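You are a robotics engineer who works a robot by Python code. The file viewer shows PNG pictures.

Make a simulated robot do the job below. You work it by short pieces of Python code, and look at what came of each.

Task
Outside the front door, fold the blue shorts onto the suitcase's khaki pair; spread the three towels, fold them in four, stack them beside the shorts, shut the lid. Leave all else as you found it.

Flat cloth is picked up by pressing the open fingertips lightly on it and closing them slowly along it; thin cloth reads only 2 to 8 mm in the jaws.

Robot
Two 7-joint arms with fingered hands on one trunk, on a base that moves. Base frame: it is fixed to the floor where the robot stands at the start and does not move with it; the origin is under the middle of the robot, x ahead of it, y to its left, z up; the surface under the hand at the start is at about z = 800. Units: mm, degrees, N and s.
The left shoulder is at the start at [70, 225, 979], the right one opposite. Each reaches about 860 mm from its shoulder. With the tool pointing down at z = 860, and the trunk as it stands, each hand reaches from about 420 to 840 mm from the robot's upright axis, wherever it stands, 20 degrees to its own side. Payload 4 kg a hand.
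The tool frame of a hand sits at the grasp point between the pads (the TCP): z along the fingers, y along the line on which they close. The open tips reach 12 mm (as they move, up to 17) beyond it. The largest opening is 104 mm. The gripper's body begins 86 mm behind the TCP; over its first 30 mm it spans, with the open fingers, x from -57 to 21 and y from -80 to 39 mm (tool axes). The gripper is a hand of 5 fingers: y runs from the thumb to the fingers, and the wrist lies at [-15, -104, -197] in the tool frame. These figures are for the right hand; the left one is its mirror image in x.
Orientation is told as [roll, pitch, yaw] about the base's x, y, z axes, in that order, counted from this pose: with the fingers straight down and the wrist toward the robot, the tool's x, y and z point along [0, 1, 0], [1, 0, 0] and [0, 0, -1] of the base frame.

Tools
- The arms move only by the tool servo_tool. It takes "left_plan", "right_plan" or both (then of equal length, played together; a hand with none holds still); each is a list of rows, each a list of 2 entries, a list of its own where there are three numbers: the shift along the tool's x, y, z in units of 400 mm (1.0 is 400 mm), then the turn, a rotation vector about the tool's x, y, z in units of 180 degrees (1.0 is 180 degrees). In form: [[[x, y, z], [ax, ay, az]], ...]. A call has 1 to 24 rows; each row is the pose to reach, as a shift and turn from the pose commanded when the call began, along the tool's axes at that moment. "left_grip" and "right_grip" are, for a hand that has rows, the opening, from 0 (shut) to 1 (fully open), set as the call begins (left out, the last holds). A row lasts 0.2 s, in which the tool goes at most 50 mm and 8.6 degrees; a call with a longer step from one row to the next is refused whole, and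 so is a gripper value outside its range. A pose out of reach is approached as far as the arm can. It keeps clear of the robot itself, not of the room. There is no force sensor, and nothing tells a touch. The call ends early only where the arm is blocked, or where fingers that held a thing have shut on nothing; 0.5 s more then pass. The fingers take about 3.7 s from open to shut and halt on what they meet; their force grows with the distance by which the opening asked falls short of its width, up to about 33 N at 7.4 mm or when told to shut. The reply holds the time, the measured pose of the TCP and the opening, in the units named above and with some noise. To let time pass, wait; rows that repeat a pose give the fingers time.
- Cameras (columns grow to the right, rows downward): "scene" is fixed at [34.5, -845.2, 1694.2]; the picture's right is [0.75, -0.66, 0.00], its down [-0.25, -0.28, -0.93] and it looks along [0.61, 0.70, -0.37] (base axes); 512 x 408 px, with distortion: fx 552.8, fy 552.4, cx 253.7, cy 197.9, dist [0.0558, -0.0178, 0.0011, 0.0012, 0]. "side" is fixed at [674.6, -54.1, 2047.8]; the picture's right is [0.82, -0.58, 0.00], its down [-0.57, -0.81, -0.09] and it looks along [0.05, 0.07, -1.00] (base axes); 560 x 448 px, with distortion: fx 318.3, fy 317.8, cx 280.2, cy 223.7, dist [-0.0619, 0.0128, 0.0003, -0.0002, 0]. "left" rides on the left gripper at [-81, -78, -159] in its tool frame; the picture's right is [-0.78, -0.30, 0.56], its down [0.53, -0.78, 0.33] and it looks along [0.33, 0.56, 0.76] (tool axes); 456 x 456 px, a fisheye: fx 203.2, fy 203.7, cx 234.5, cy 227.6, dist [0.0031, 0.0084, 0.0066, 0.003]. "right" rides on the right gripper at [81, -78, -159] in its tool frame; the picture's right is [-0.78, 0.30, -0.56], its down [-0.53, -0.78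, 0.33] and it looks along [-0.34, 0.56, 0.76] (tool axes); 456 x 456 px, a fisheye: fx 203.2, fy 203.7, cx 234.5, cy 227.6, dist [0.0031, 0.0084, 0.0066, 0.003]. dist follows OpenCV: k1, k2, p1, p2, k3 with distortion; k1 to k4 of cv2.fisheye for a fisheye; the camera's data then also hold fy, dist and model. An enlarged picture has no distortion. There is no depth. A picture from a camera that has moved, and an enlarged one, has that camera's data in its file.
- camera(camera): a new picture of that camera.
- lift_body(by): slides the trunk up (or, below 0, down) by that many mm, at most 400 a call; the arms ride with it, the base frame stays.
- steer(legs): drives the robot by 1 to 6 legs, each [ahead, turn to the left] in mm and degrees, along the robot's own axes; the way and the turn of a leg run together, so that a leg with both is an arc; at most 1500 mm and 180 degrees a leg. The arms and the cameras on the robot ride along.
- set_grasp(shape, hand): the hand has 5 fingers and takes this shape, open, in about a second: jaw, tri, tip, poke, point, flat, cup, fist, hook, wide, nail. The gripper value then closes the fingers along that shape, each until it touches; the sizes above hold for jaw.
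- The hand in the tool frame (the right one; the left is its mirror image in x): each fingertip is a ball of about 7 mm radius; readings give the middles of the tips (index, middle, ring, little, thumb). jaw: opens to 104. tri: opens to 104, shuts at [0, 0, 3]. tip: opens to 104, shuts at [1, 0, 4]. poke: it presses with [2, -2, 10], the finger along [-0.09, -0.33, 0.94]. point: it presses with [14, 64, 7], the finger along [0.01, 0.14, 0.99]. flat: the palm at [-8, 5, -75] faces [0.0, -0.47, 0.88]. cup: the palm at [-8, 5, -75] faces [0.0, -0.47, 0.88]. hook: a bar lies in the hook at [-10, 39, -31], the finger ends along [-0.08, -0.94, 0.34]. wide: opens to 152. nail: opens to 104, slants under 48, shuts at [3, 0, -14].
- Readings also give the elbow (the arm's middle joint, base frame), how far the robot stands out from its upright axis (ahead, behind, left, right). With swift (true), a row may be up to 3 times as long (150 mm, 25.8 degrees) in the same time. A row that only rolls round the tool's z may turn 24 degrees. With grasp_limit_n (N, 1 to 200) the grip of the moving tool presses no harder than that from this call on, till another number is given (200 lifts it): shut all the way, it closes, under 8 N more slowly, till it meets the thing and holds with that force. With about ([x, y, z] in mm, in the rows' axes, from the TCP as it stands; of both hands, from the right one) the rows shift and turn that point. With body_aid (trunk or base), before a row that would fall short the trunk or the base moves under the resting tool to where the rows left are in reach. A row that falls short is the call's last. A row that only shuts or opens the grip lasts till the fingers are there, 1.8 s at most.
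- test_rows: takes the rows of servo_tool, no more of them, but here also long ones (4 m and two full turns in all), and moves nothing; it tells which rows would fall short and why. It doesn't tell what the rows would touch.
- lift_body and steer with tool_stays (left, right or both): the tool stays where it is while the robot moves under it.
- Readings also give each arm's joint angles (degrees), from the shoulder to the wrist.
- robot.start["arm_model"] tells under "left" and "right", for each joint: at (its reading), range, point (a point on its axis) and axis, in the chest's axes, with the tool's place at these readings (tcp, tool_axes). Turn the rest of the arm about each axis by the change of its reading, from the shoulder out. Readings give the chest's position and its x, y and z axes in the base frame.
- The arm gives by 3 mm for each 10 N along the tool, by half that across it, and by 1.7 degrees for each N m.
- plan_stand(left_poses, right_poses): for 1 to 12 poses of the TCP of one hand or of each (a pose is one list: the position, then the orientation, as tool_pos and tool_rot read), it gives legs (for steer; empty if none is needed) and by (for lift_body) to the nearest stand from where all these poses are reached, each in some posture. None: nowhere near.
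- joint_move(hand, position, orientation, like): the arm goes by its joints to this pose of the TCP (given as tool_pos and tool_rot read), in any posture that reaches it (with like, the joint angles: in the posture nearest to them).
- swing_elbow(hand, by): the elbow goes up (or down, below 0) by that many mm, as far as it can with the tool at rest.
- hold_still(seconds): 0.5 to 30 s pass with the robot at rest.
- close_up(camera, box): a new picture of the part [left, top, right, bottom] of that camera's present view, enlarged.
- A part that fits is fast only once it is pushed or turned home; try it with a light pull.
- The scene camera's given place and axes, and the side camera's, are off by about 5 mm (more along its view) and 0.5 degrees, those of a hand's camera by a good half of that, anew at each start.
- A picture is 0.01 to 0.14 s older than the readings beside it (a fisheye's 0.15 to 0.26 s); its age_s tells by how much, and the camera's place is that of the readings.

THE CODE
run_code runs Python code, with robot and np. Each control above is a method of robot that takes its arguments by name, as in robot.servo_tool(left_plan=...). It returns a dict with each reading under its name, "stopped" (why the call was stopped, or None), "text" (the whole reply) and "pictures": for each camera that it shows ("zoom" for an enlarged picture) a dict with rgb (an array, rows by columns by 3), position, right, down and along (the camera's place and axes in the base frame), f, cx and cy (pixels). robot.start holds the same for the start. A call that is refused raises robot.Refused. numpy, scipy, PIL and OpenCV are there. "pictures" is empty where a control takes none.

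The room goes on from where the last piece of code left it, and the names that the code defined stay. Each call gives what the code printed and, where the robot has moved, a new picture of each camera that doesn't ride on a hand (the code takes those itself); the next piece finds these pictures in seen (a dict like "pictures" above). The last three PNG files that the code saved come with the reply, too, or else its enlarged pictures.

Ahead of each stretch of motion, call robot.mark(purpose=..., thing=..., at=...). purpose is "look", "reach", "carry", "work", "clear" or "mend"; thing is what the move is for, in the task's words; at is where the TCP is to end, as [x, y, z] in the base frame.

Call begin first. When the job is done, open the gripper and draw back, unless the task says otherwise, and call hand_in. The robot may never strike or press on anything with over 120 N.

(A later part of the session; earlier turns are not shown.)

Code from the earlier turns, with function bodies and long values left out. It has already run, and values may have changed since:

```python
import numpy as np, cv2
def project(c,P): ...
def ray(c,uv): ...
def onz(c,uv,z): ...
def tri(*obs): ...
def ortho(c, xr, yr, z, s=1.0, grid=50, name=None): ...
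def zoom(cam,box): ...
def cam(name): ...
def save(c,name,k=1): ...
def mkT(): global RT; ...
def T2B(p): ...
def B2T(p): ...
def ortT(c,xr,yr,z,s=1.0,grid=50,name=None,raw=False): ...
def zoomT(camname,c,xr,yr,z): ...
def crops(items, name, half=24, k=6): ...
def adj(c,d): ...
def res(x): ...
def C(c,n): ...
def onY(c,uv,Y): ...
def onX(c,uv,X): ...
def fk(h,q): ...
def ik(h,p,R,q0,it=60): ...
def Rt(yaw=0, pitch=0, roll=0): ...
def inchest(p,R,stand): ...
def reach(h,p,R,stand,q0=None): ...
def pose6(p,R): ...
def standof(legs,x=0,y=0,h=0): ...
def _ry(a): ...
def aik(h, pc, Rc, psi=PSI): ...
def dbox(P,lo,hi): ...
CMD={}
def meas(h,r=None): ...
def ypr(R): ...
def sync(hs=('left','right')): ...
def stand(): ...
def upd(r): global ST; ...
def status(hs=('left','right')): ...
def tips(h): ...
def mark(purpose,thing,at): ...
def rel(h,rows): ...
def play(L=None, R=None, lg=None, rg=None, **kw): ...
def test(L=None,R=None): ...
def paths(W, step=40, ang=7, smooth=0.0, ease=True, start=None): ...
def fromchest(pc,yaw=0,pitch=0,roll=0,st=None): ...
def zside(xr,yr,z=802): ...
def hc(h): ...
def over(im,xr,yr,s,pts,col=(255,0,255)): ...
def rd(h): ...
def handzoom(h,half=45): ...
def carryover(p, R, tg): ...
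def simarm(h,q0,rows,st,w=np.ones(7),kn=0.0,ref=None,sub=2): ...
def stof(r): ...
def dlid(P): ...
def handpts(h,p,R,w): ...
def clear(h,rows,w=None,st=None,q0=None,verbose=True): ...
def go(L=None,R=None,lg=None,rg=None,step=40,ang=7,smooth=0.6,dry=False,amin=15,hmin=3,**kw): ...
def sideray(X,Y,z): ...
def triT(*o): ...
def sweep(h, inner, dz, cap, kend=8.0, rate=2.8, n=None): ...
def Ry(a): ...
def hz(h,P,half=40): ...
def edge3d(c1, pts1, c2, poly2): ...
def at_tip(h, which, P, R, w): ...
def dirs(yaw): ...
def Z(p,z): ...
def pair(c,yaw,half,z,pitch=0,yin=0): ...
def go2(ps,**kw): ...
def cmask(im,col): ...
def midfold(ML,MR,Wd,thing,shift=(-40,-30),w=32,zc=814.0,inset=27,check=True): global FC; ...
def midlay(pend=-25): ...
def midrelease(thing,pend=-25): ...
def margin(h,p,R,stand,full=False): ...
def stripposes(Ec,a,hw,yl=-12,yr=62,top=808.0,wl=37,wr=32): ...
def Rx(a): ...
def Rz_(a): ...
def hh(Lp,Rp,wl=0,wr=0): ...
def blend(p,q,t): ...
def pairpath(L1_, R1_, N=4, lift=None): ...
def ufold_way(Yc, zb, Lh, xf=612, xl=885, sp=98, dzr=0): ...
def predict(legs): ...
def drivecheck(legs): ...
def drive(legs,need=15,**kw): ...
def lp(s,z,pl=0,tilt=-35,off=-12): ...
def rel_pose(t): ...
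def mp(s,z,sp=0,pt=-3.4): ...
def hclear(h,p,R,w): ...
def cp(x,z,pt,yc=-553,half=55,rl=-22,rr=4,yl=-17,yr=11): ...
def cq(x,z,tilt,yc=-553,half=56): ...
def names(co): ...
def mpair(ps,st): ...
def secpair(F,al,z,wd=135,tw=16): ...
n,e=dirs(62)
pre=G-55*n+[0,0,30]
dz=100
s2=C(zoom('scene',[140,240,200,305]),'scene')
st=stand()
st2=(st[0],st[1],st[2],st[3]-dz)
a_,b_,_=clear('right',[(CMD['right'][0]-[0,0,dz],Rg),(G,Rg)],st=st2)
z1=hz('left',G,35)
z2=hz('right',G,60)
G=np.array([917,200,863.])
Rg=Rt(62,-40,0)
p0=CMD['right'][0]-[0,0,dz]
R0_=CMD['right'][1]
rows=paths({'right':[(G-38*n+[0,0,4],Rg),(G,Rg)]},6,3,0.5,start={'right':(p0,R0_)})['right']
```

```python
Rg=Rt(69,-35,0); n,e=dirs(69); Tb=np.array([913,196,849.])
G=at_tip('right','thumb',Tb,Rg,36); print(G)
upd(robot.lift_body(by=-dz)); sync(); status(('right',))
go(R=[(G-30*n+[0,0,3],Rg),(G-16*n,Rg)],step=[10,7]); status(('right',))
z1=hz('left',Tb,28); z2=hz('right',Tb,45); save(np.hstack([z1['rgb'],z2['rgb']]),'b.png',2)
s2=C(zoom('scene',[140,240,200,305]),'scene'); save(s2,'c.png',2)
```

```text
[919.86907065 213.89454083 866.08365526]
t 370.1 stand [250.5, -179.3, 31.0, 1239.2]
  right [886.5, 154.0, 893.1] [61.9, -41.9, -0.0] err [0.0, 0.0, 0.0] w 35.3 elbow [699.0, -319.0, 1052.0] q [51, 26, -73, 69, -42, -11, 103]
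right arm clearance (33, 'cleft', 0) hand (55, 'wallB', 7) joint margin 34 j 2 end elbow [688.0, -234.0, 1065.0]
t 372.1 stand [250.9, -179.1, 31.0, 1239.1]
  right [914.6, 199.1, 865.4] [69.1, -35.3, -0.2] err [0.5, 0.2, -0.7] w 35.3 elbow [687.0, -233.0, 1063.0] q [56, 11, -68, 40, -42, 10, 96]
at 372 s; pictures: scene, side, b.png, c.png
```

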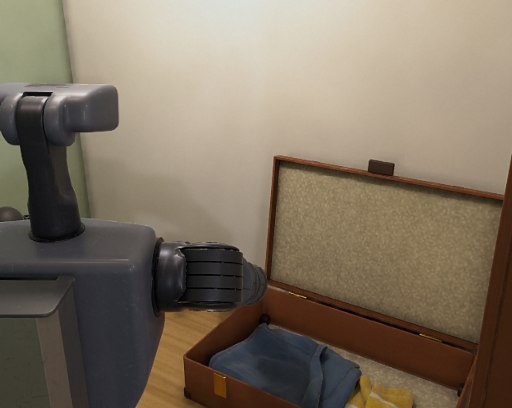

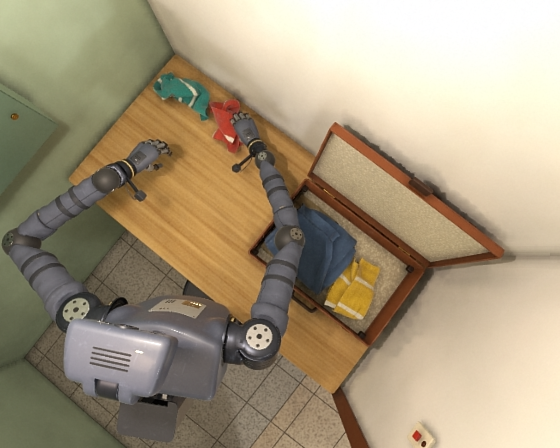

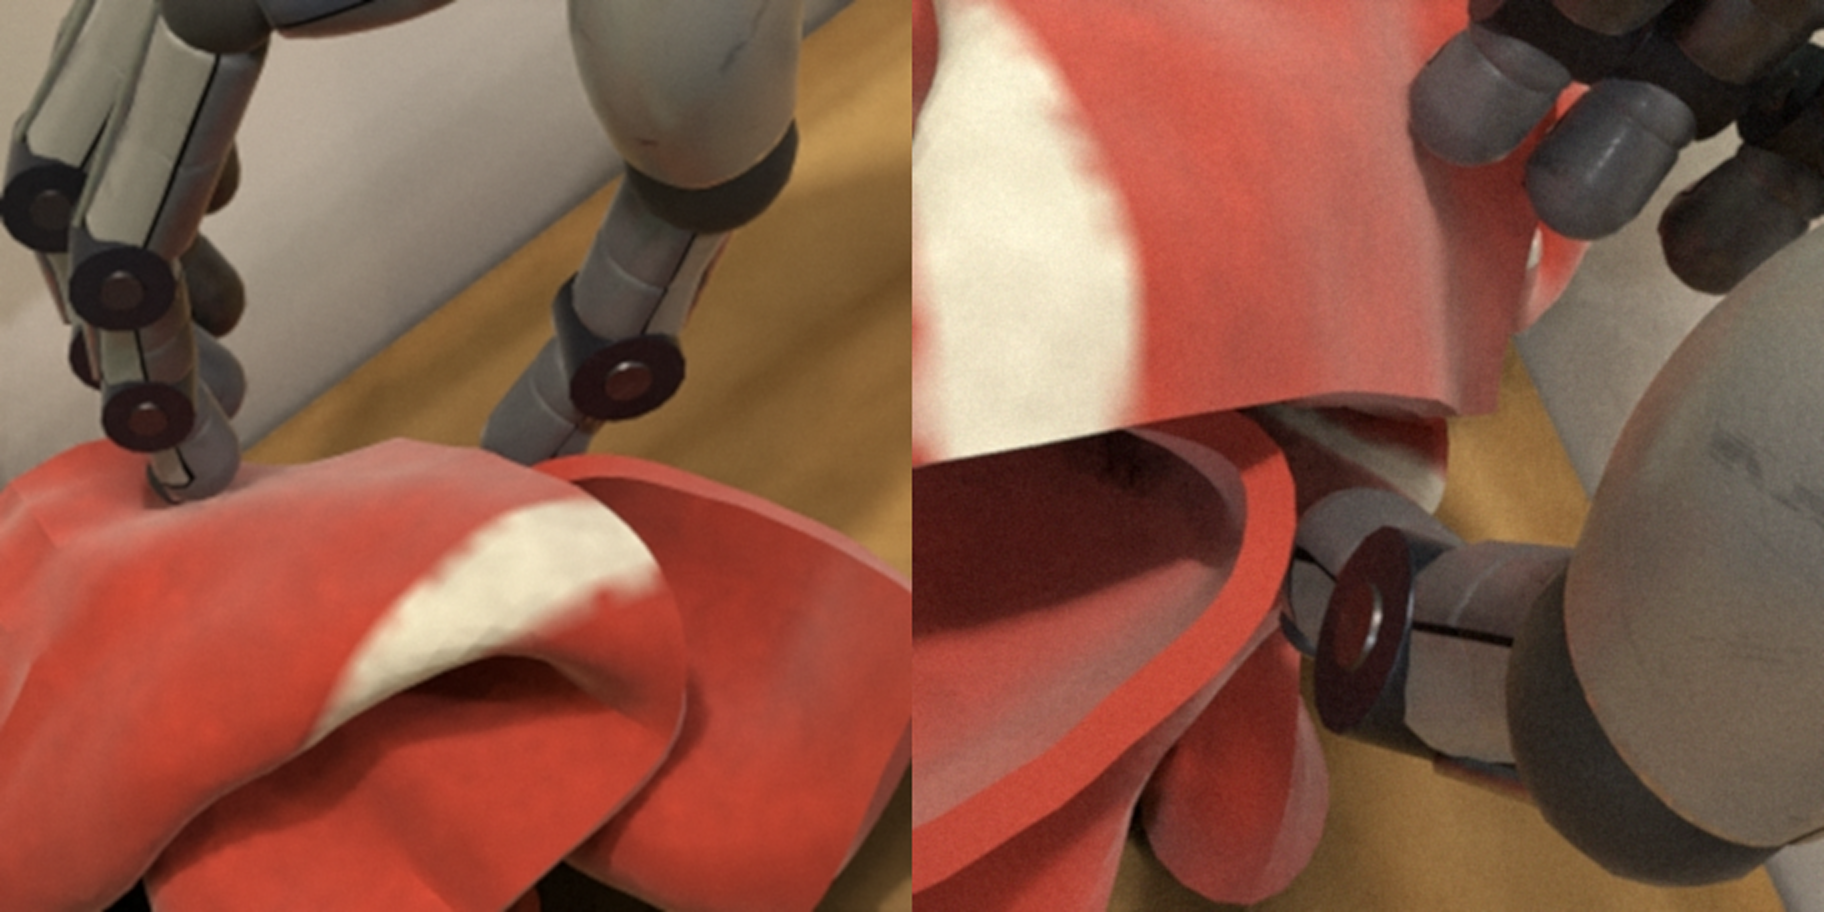

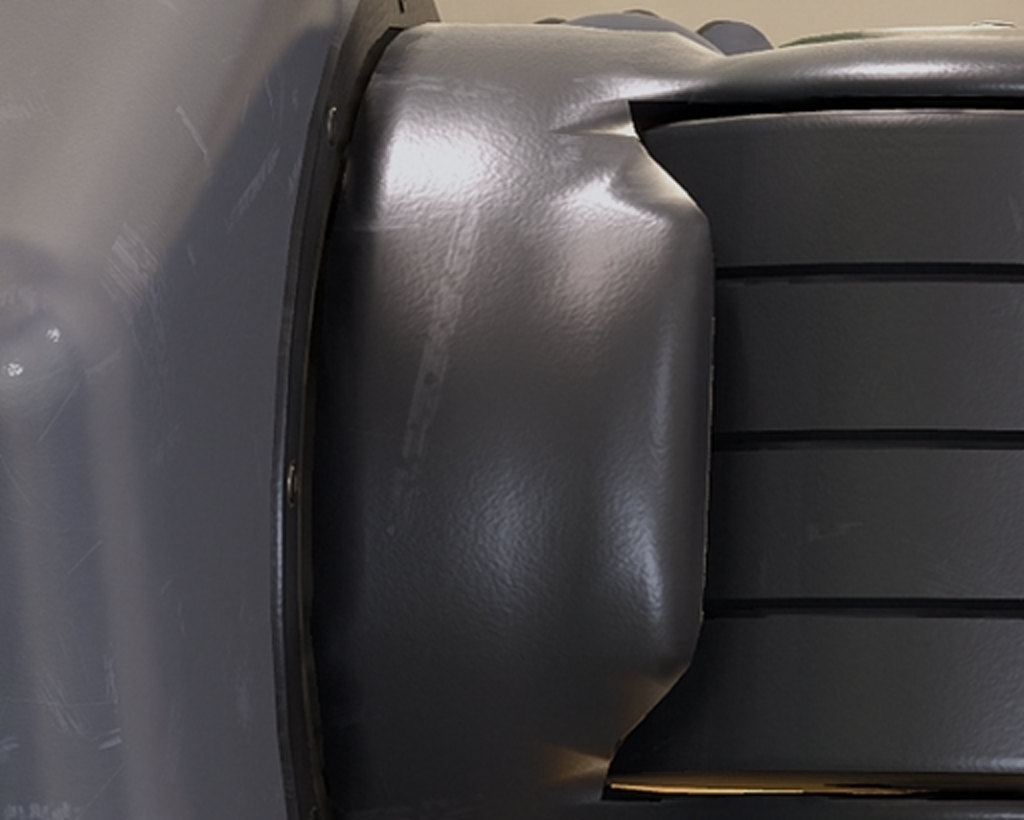

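```python
p=CMD['right'][0]
rows=[(p+n*min(8,1.6*i)+[0,0,0.2*i],Rg) for i in range(1,9)]
play(R=rows,rg=0); print(rd('right'))
mark('work','red towel',(690,90,1290))
p=CMD['right'][0]
go(R=[(p+[-4,-3,18],Rg),(p+[-30,-15,75],Rt(69,-30,0))],step=[8,16]); status(('right',))
P=CMD['right'][0]
z1=hz('left',P-[0,0,40],55); z2=hz('right',P-[0,0,20],80); save(np.hstack([z1['rgb'],z2['rgb']]),'b.png',2)
```

```text
r cmdz 867.7 err [-0.3, 0.1, -0.8] rot [-0.3, -0.1, -0.1] w 0.0 tipz [5.5, 3.7, 1.5, -12.1, 3.4] tipy [5.8, -1.3, -7.5]
right arm clearance (61, 'cleft', 0) hand (56, 'wallB', 0) joint margin 32 j 3 end elbow [745.0, -255.0, 1199.0]
t 376.3 stand [250.9, -178.9, 31.0, 1239.1]
  right [887.4, 191.2, 941.7] [68.9, -30.2, 0.0] err [0.4, -0.2, -1.0] w 0.0 elbow [744.0, -256.0, 1196.0] q [84, 20, -114, 65, -23, -7, 122]
at 376 s; pictures: scene, side, b.png
```

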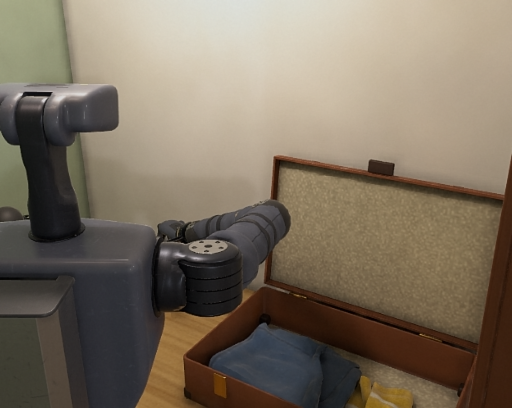

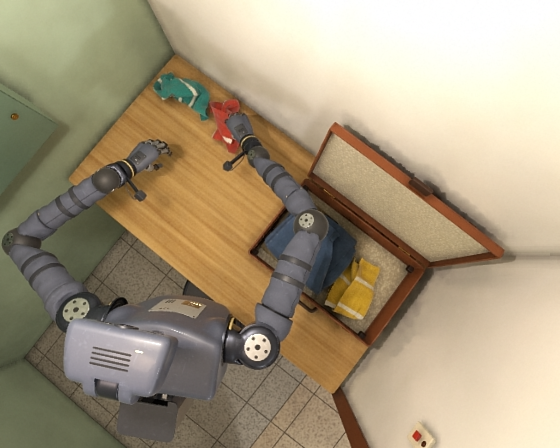

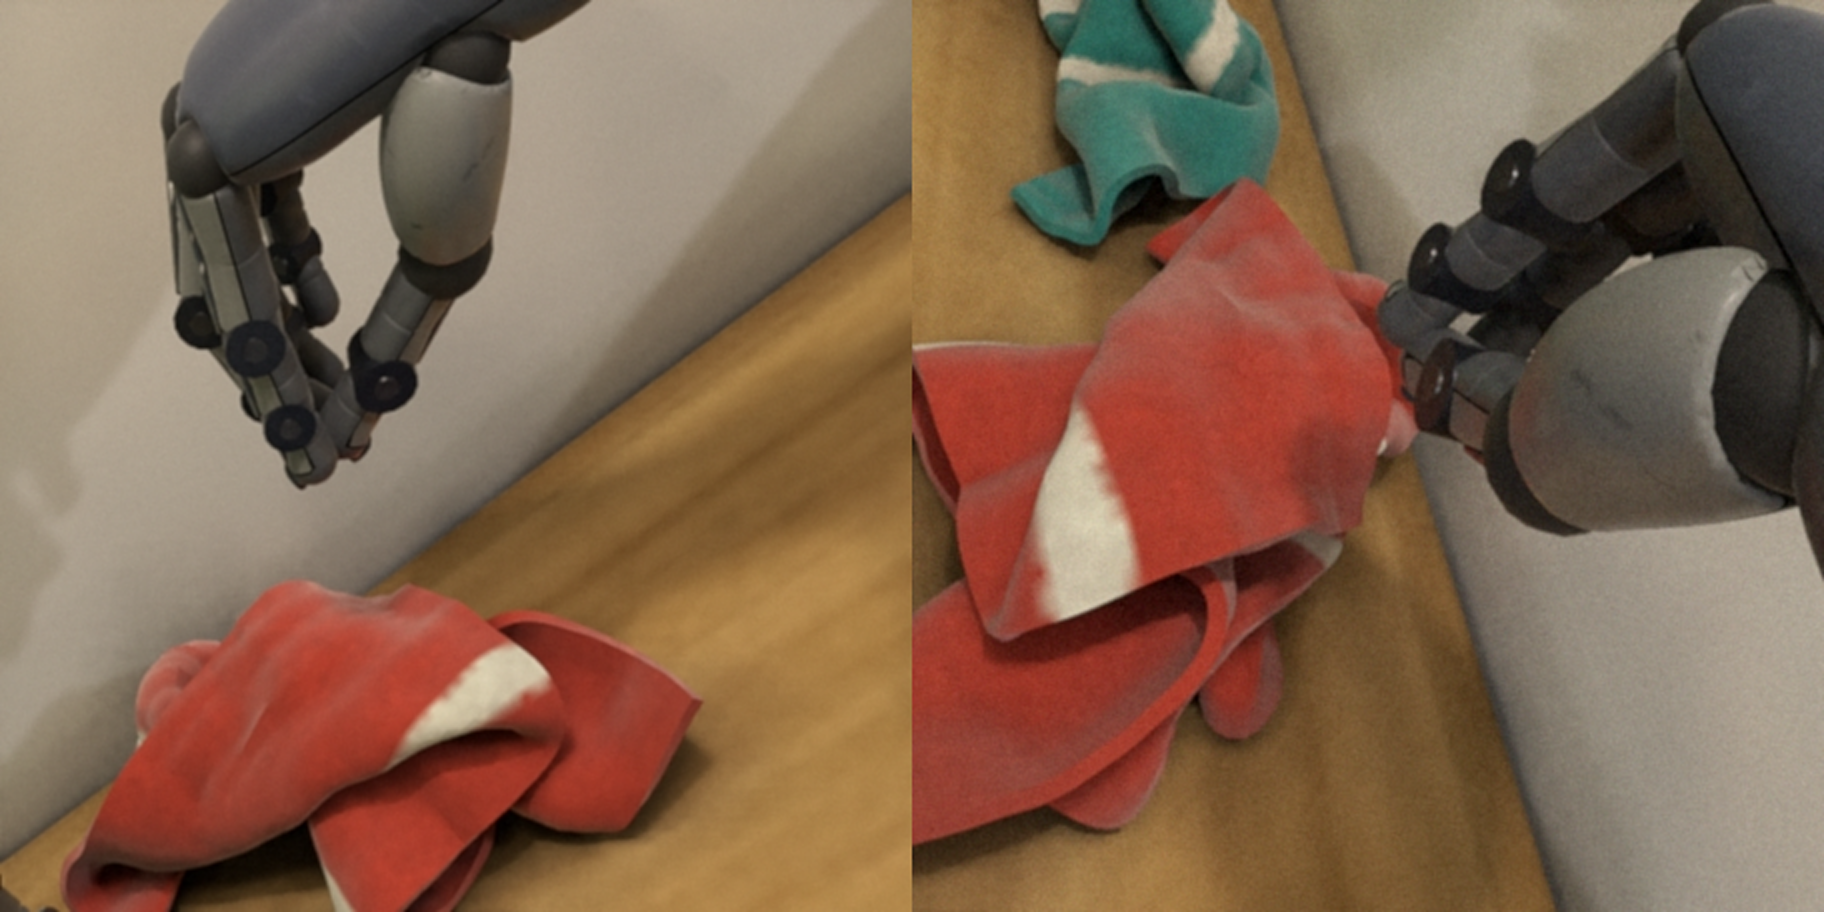

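```python
c=np.array([900,200,850.])
z1=hz('left',c,32); z2=hz('right',c,50); save(np.hstack([z1['rgb'],z2['rgb']]),'b.png',2)
s1=zside((800,1025),(120,400),820); ortT(s1,(800,1025),(120,400),855,s=3.5,name='a.png',grid=25)
```

```text
at 376 s; pictures: b.png, a.png
```

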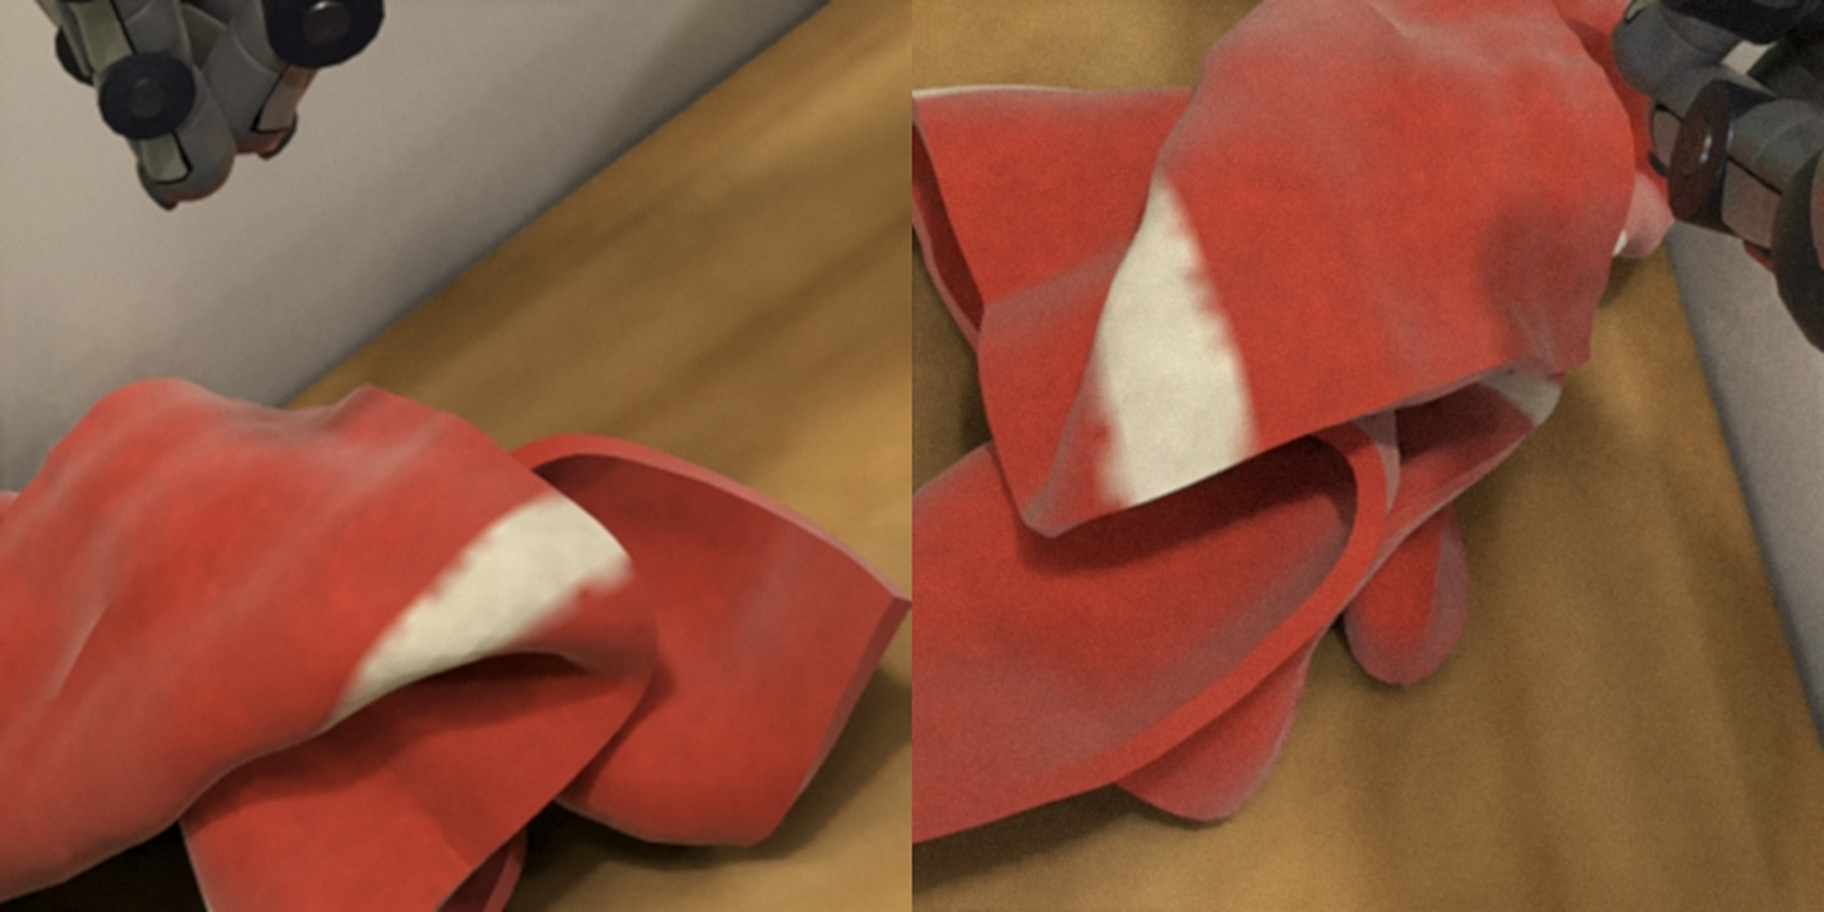

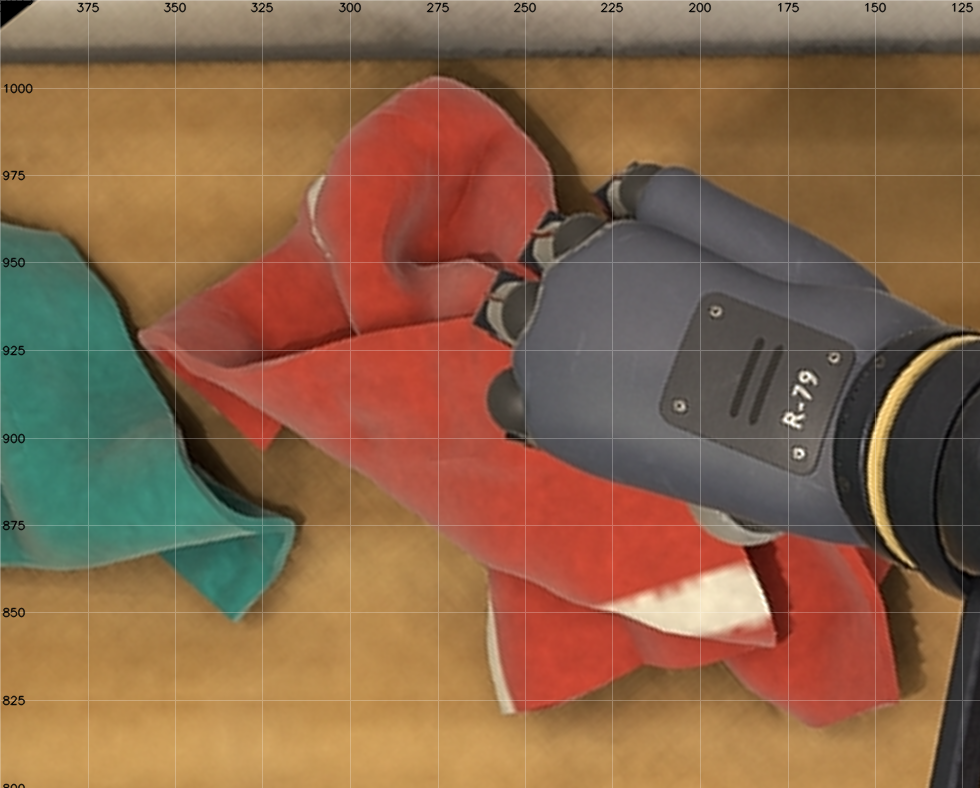

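```python
c=np.array([845,165,830.])
z1=hz('left',c,24); z2=hz('right',c,36); save(np.hstack([z1['rgb'],z2['rgb']]),'b.png',2)
s1=zside((790,900),(120,220),830); ortT(s1,(790,900),(120,220),827,s=7,name='a.png',grid=10)
```

```text
at 376 s; pictures: b.png, a.png
```

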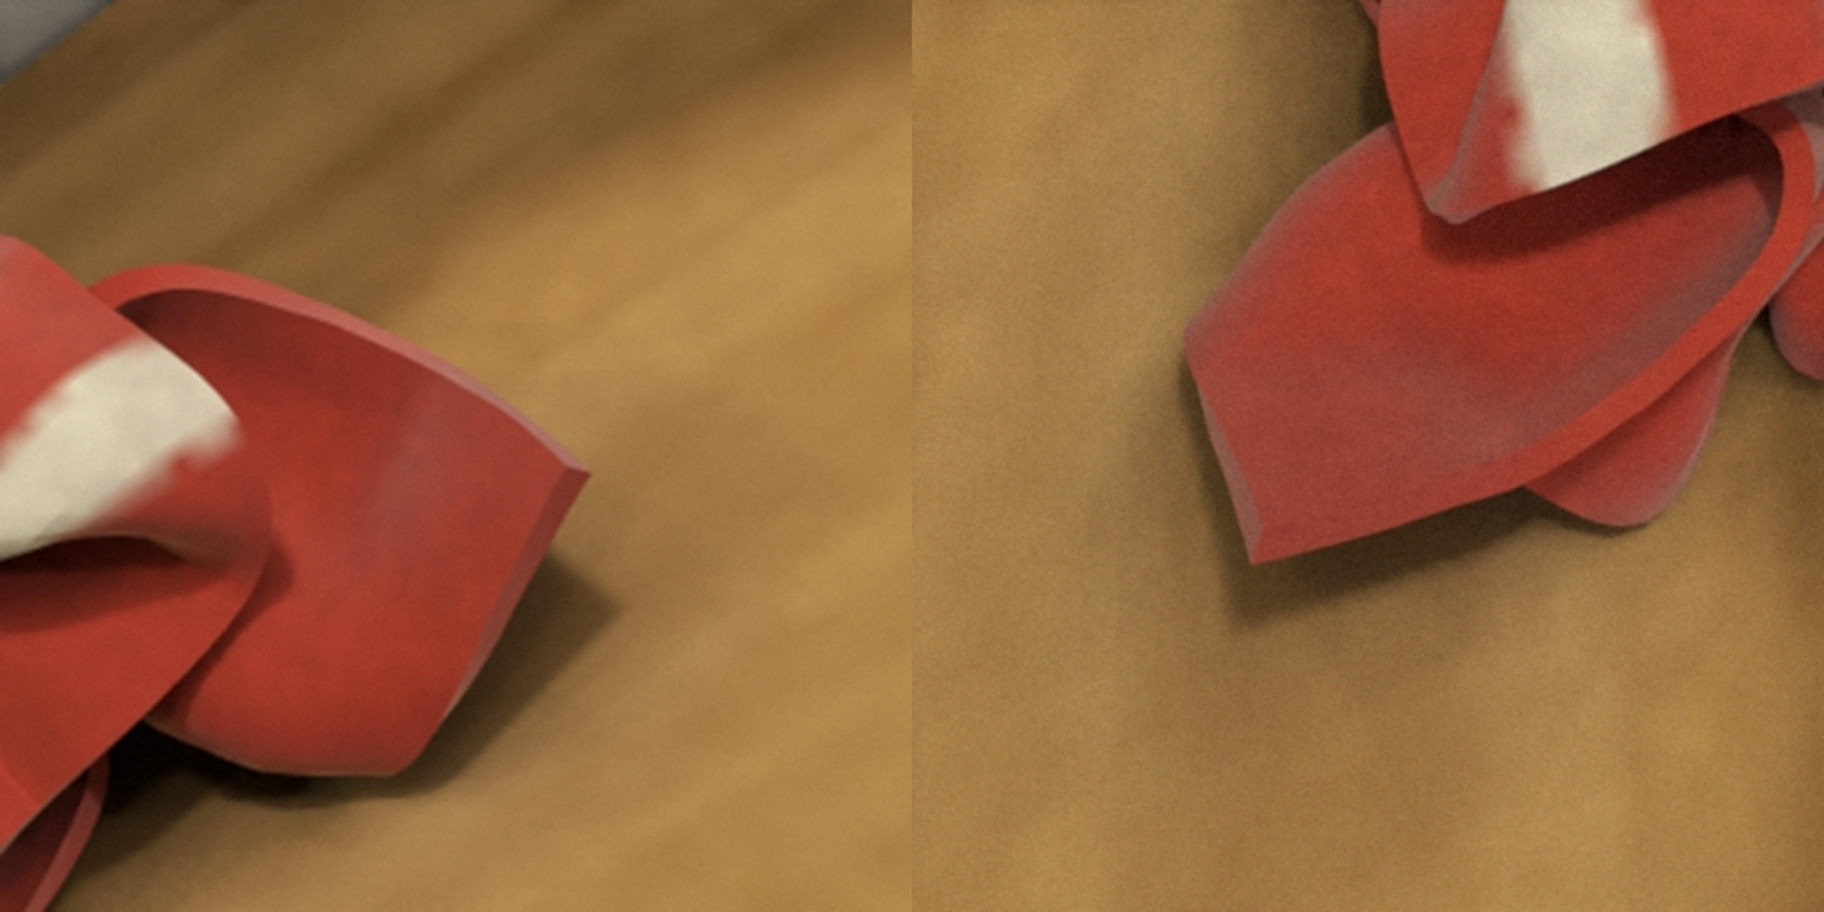

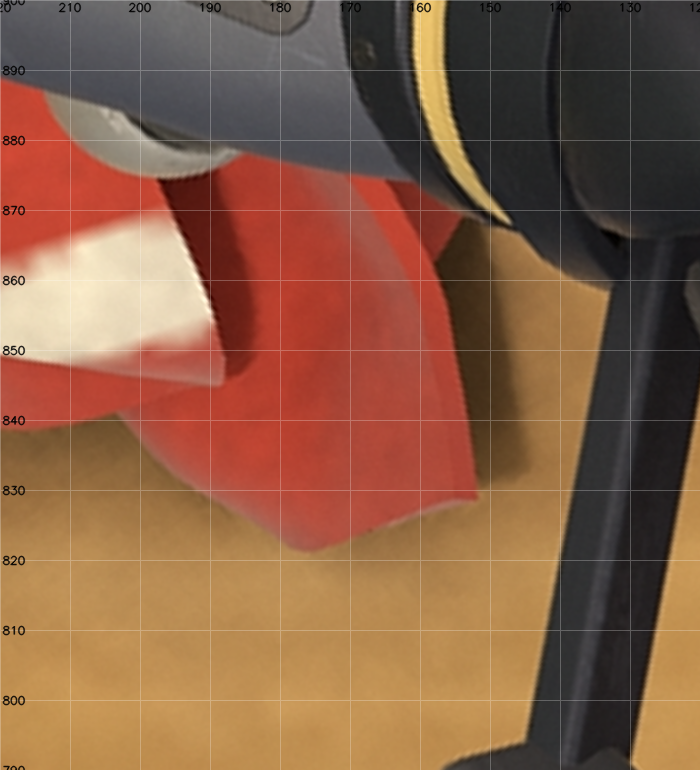

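```python
def so(X,Y,z,c=None): 
    c=c or s1; return (c,tuple(project(c,T2B([X,Y,z]))))
print('corner',triT((z1,(294,236)),(z2,(170.5,281)),so(829,152,827)))
print('bend',triT((z1,(202,386)),(z2,(137,172)),so(821.5,176,827)))
print('edge kink',triT((z2,(296,241)),so(858,157,827)))
print('flap tip',triT((z2,(271,111)),so(845,188,827)))
print('flap stripe',triT((z1,(120,212)),(z2,(313,96)),so(854,190,827)))
print('flap stripe2',triT((z1,(72,170)),(z2,(379,66)),so(869.5,195.5,827)))
```

```text
corner (array([826.8, 149. , 833.3]), array([2.4, 3.9, 1.5]))
bend (array([825. , 184. , 805.1]), array([4.9, 4.3, 0.6]))
edge kink (array([859.5, 158.6, 815.9]), array([1.9, 1.9]))
flap tip (array([844.3, 184.4, 832.1]), array([1.7, 1.7]))
flap stripe (array([848.7, 179.6, 852.4]), array([1.8, 3.3, 1.5]))
flap stripe2 (array([862.3, 182.9, 861.2]), array([2.4, 3.1, 0.7]))
at 376 s; pictures: none, as the robot has not moved
```

```python
def rayover(pic,pts,zs,z0,k=2,src=None):
    src=src or s1; im=cv2.resize(pic['rgb'],None,fx=k,fy=k,interpolation=cv2.INTER_CUBIC); o=B2T(src['position'])
    for X,Y in pts:
        for z in zs:
            P=o+(np.array([X,Y,z0])-o)*(z-o[2])/(z0-o[2]); u,v=project(pic,T2B(P))*k+k/2-0.5
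            cv2.circle(im,(int(u),int(v)),3,(0,255,255),-1); cv2.putText(im,str(z),(int(u)+5,int(v)+4),0,0.45,(255,255,255),1,cv2.LINE_AA)
    return im
save(rayover(z1,[(829,152),(845,154.5),(860,158),(821.5,176)],range(800,861,10),827),'a.png')
```

```text
at 376 s; pictures: a.png
```

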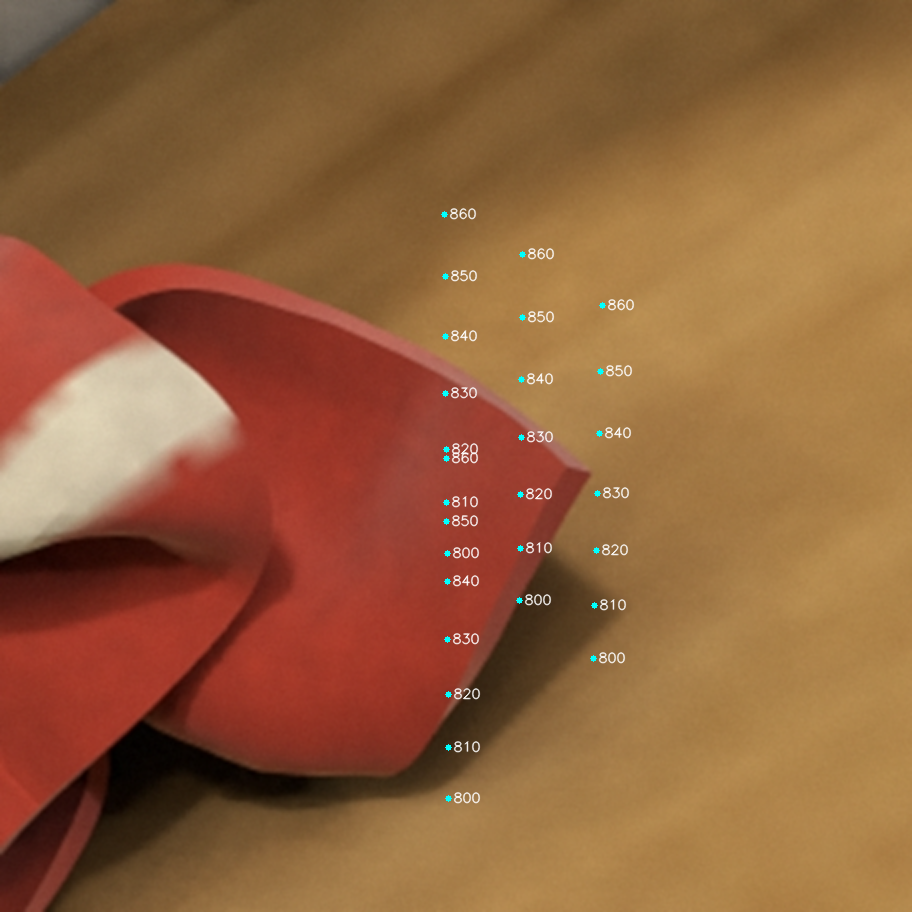

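```python
Rg=Rt(78,-24,0); P0=np.array([839,157.5,828.]); zt=Rg[:,2]
mark('mend','red towel',P0)
go(R=[(P0-zt*75+[0,4,0],Rg),(P0-zt*30,Rg),(P0,Rg)],rg=18,step=[22,14,7]); status(('right',)); print(rd('right'))
z1=hz('left',P0,24); z2=hz('right',P0,40); save(np.hstack([z1['rgb'],z2['rgb']]),'b.png',2)
```

```text
right arm clearance (54, 'cleft', 12) hand (36, 'table', 12) joint margin 31 j 3 end elbow [726.0, -275.0, 1113.0]
t 379.2 stand [250.9, -178.9, 31.0, 1238.1]
  right [838.9, 158.0, 826.9] [78.2, -24.1, -0.0] err [-0.1, 0.5, -1.1] w 16.7 elbow [726.0, -276.0, 1111.0] q [67, 21, -101, 60, -35, 4, 113]
r cmdz 828.0 err [-0.1, 0.5, -1.1] rot [-0.1, 0.1, -0.2] w 16.7 tipz [4.1, 3.7, 1.2, -12.0, 3.0] tipy [16.4, 16.0, -16.8]
at 379 s; pictures: scene, side, b.png
```

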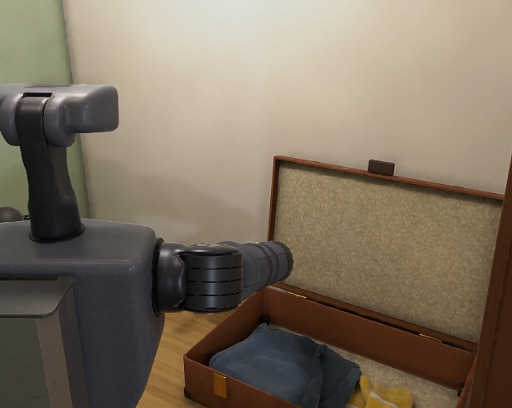

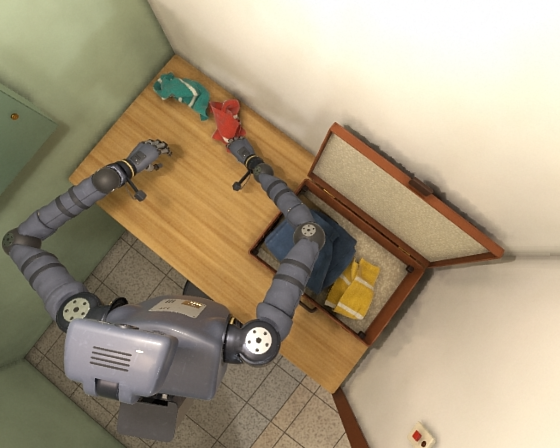

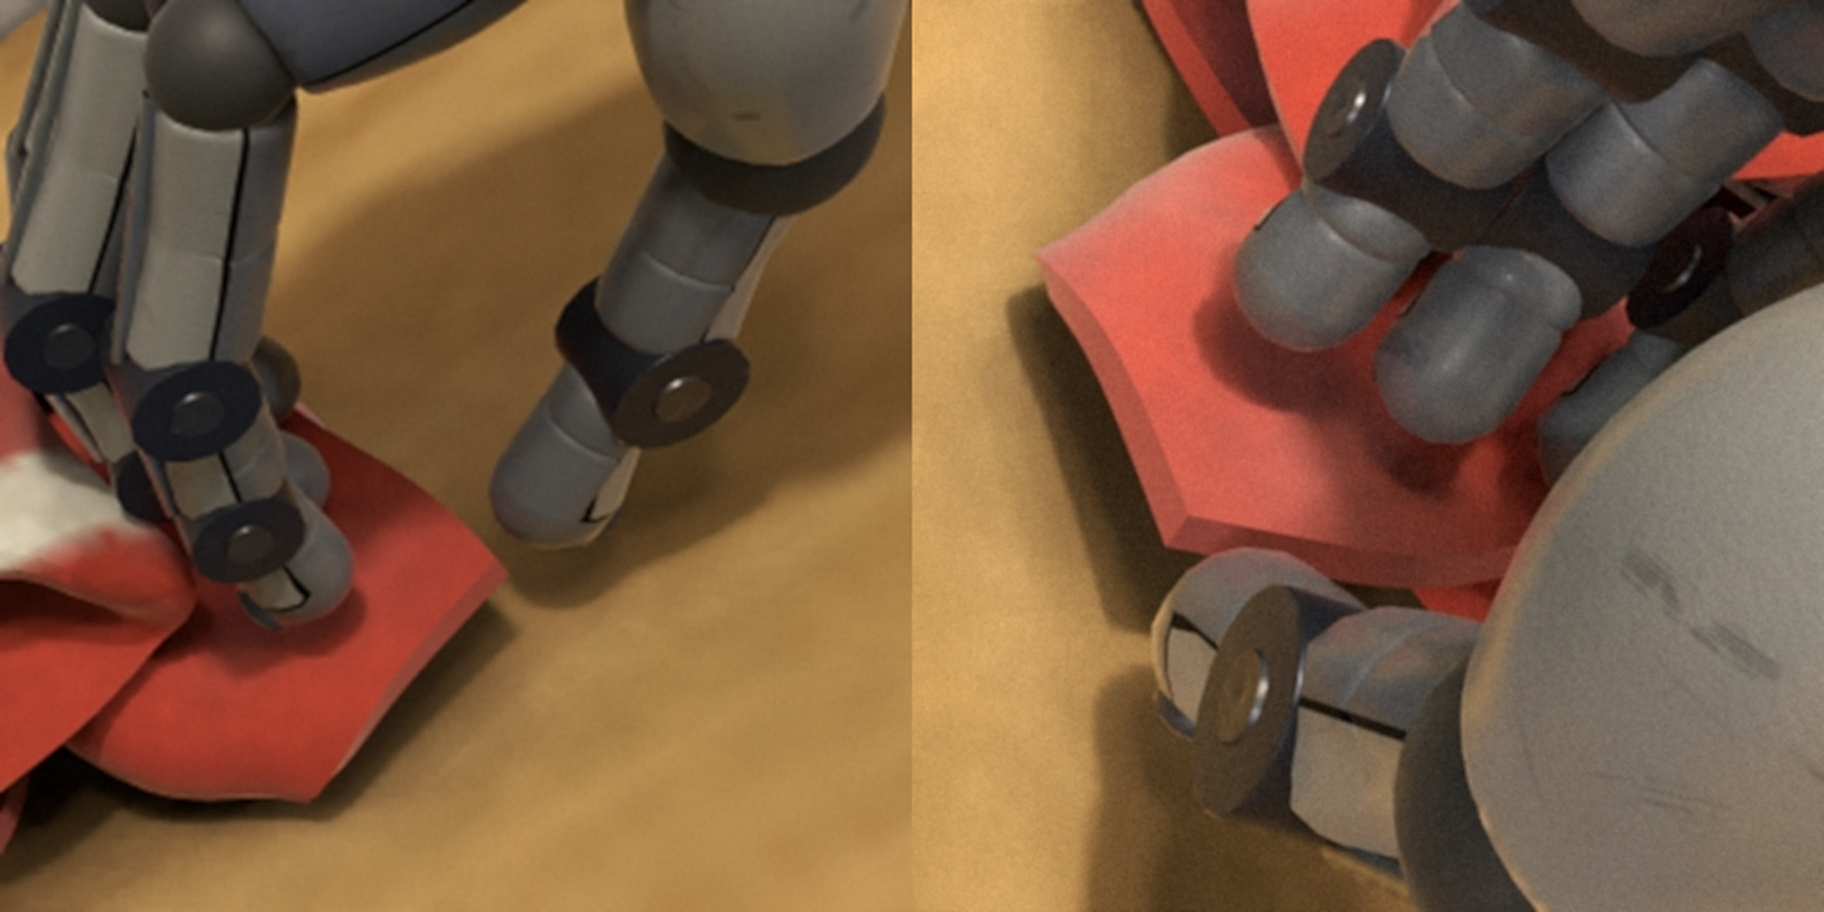

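```python
print('corner',triT((z1,(254,289)),(z2,(128,273))))
print('bend',triT((z1,(156,399)),(z2,(62,127))))
print('thumb seen',triT((z1,(272,246)),(z2,(166,313))))
print('index seen',triT((z1,(150,283)),(z2,(198,140))))
print(tips('right'))
```

```text
corner (array([831.8, 154.4, 811. ]), array([2.1, 2.1]))
bend (array([822.6, 189.7, 804.4]), array([2.3, 2.3]))
thumb seen (array([836.2, 144.9, 815.9]), array([2.5, 2.5]))
index seen (array([836.8, 174.9, 828.2]), array([2.2, 2.2]))
[[836.66955021 175.45458485 829.85399942]
 [853.5937736  171.37905555 830.05580091]
 [868.79967337 166.41348001 832.01122199]
 [882.69370978 162.01446667 845.8164541 ]
 [835.66610524 144.24498689 817.30154573]]
at 379 s; pictures: none, as the robot has not moved
```

```python
Rg=Rt(80,-7,-3); wq=28
P1=at_tip('right','fingers',[847,185,810.5],Rg,wq); print(P1)
go(R=[(Z(P1-[0,3,0],823),Rt(79,-14,-2)),(P1,Rg)],rg=wq,step=6,ang=5); print(rd('right')); print(tips('right').round(1))
z1=hz('left',P1,24); z2=hz('right',P1,40); save(np.hstack([z1['rgb'],z2['rgb']]),'b.png',2)
```

```text
[840.54781929 163.9906236  811.71468809]
right arm clearance (65, 'cleft', 0) hand (30, 'table', 4) joint margin 12 j 3 end elbow [716.0, -186.0, 1183.0]
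r cmdz 811.7 err [1.0, 0.7, 3.0] rot [-0.1, 0.1, 0.1] w 27.9 tipz [3.9, 2.7, 1.0, -11.5, 2.9] tipy [19.5, 19.9, -22.5]
[[839.7 185.2 813. ]
 [856.  182.5 815. ]
 [871.6 181.2 817.7]
 [886.2 179.4 831.2]
 [837.8 143.1 809. ]]
at 381 s; pictures: scene, side, b.png
```

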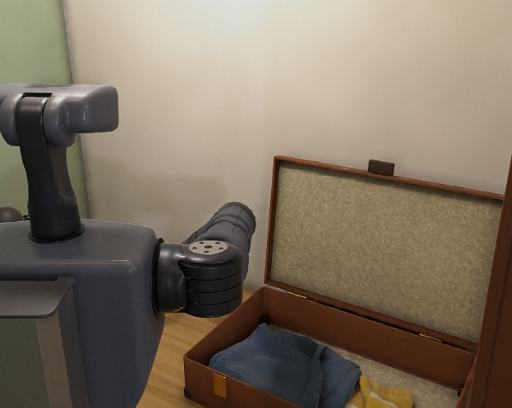

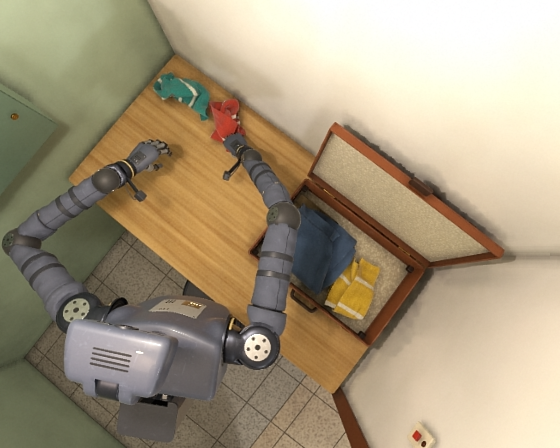

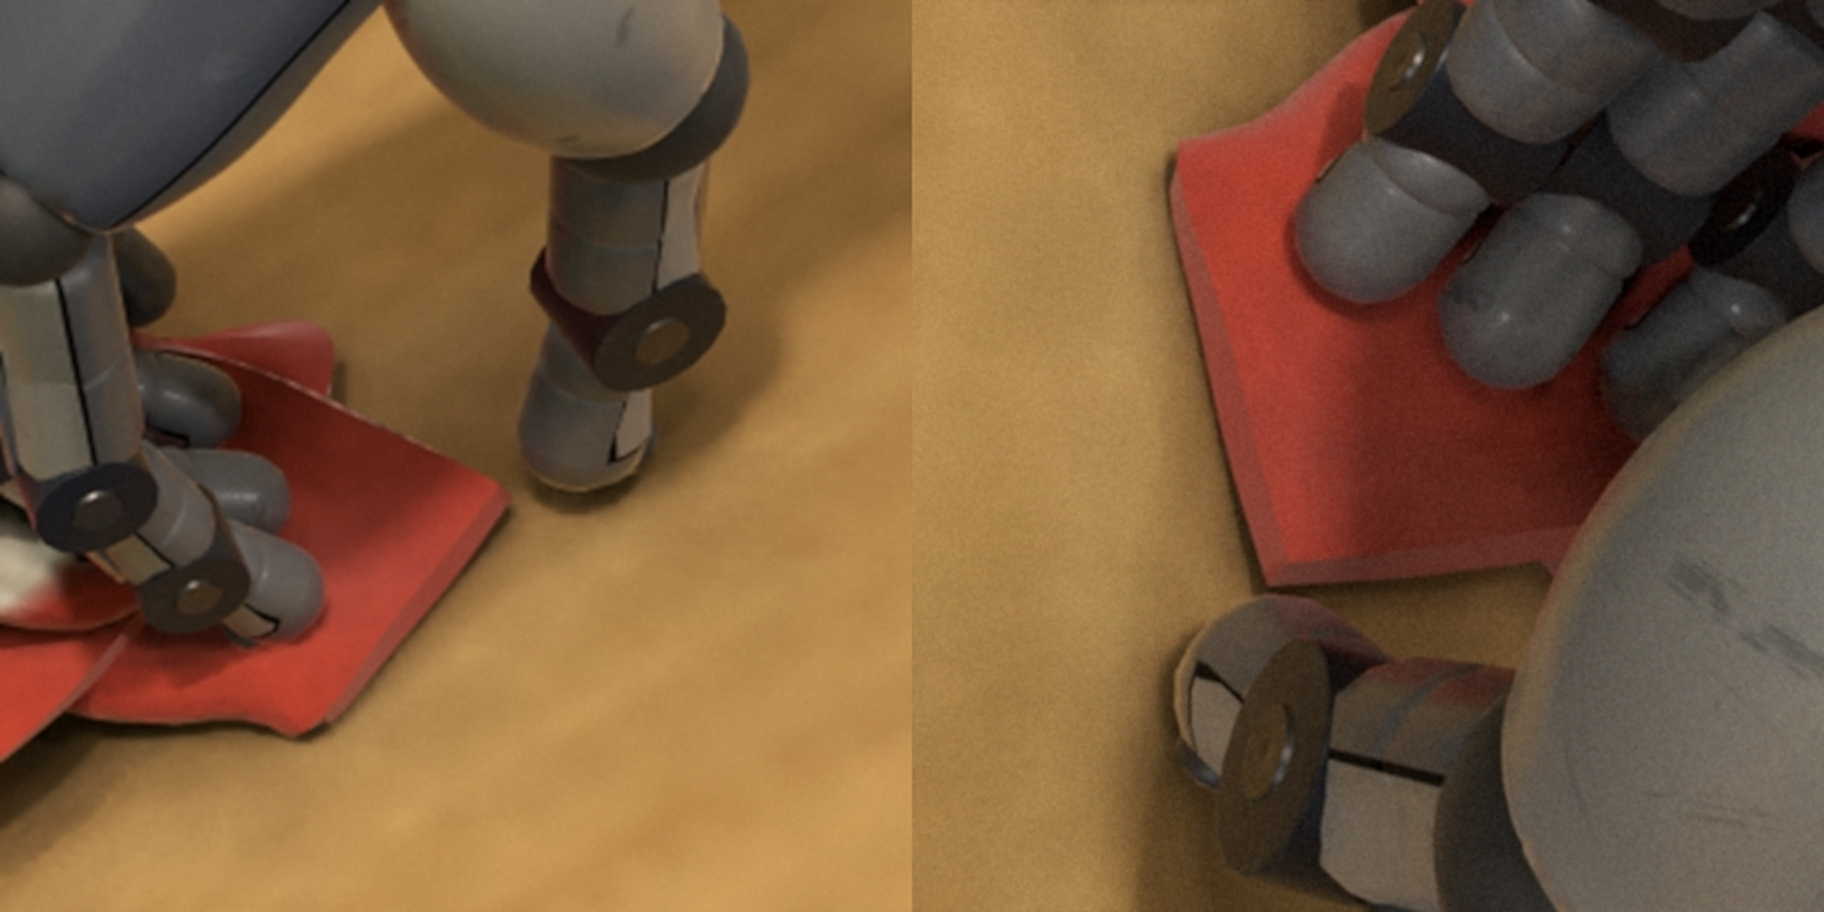

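```python
Rg2=Rt(80,-36,-8); P2=at_tip('right','thumb',[840,142,808.5],Rg2,wq)
rows=[(at_tip('right','thumb',[838+0.4*i,143-0.2*i,808.2],R_,wq),R_) for i,R_ in enumerate([blend((P1,Rg),(P1,Rg2),t)[1] for t in (0.15,0.35,0.55,0.75,0.9,1)])]
a_,b_,_=clear('right',rows); print(P2)
if a_>12 and b_>3: play(R=rows)
print(rd('right')); print(tips('right').round(1)); status(('right',))
z1=hz('left',P1,24); z2=hz('right',P1,40); save(np.hstack([z1['rgb'],z2['rgb']]),'b.png',2)
```

```text
right arm clearance (-7, 'cleft', 5) hand (20, 'table', 5) joint margin 17 j 3 end elbow [668.0, -305.0, 1015.0]
[842.30601322 157.48244867 823.54081401]
r cmdz 811.7 err [1.0, 0.7, 3.0] rot [-0.1, 0.1, 0.1] w 27.9 tipz [3.9, 2.7, 1.0, -11.5, 2.9] tipy [19.5, 19.9, -22.5]
[[839.7 185.2 813. ]
 [856.  182.5 815. ]
 [871.6 181.2 817.7]
 [886.2 179.4 831.2]
 [837.8 143.1 809. ]]
t 380.7 stand [250.1, -179.5, 31.0, 1238.2]
  right [841.5, 164.7, 814.7] [79.9, -7.1, -2.9] err [1.0, 0.7, 3.0] w 27.9 elbow [716.0, -185.0, 1185.0] q [83, 6, -135, 50, -24, 9, 132]
at 382 s; pictures: b.png
```

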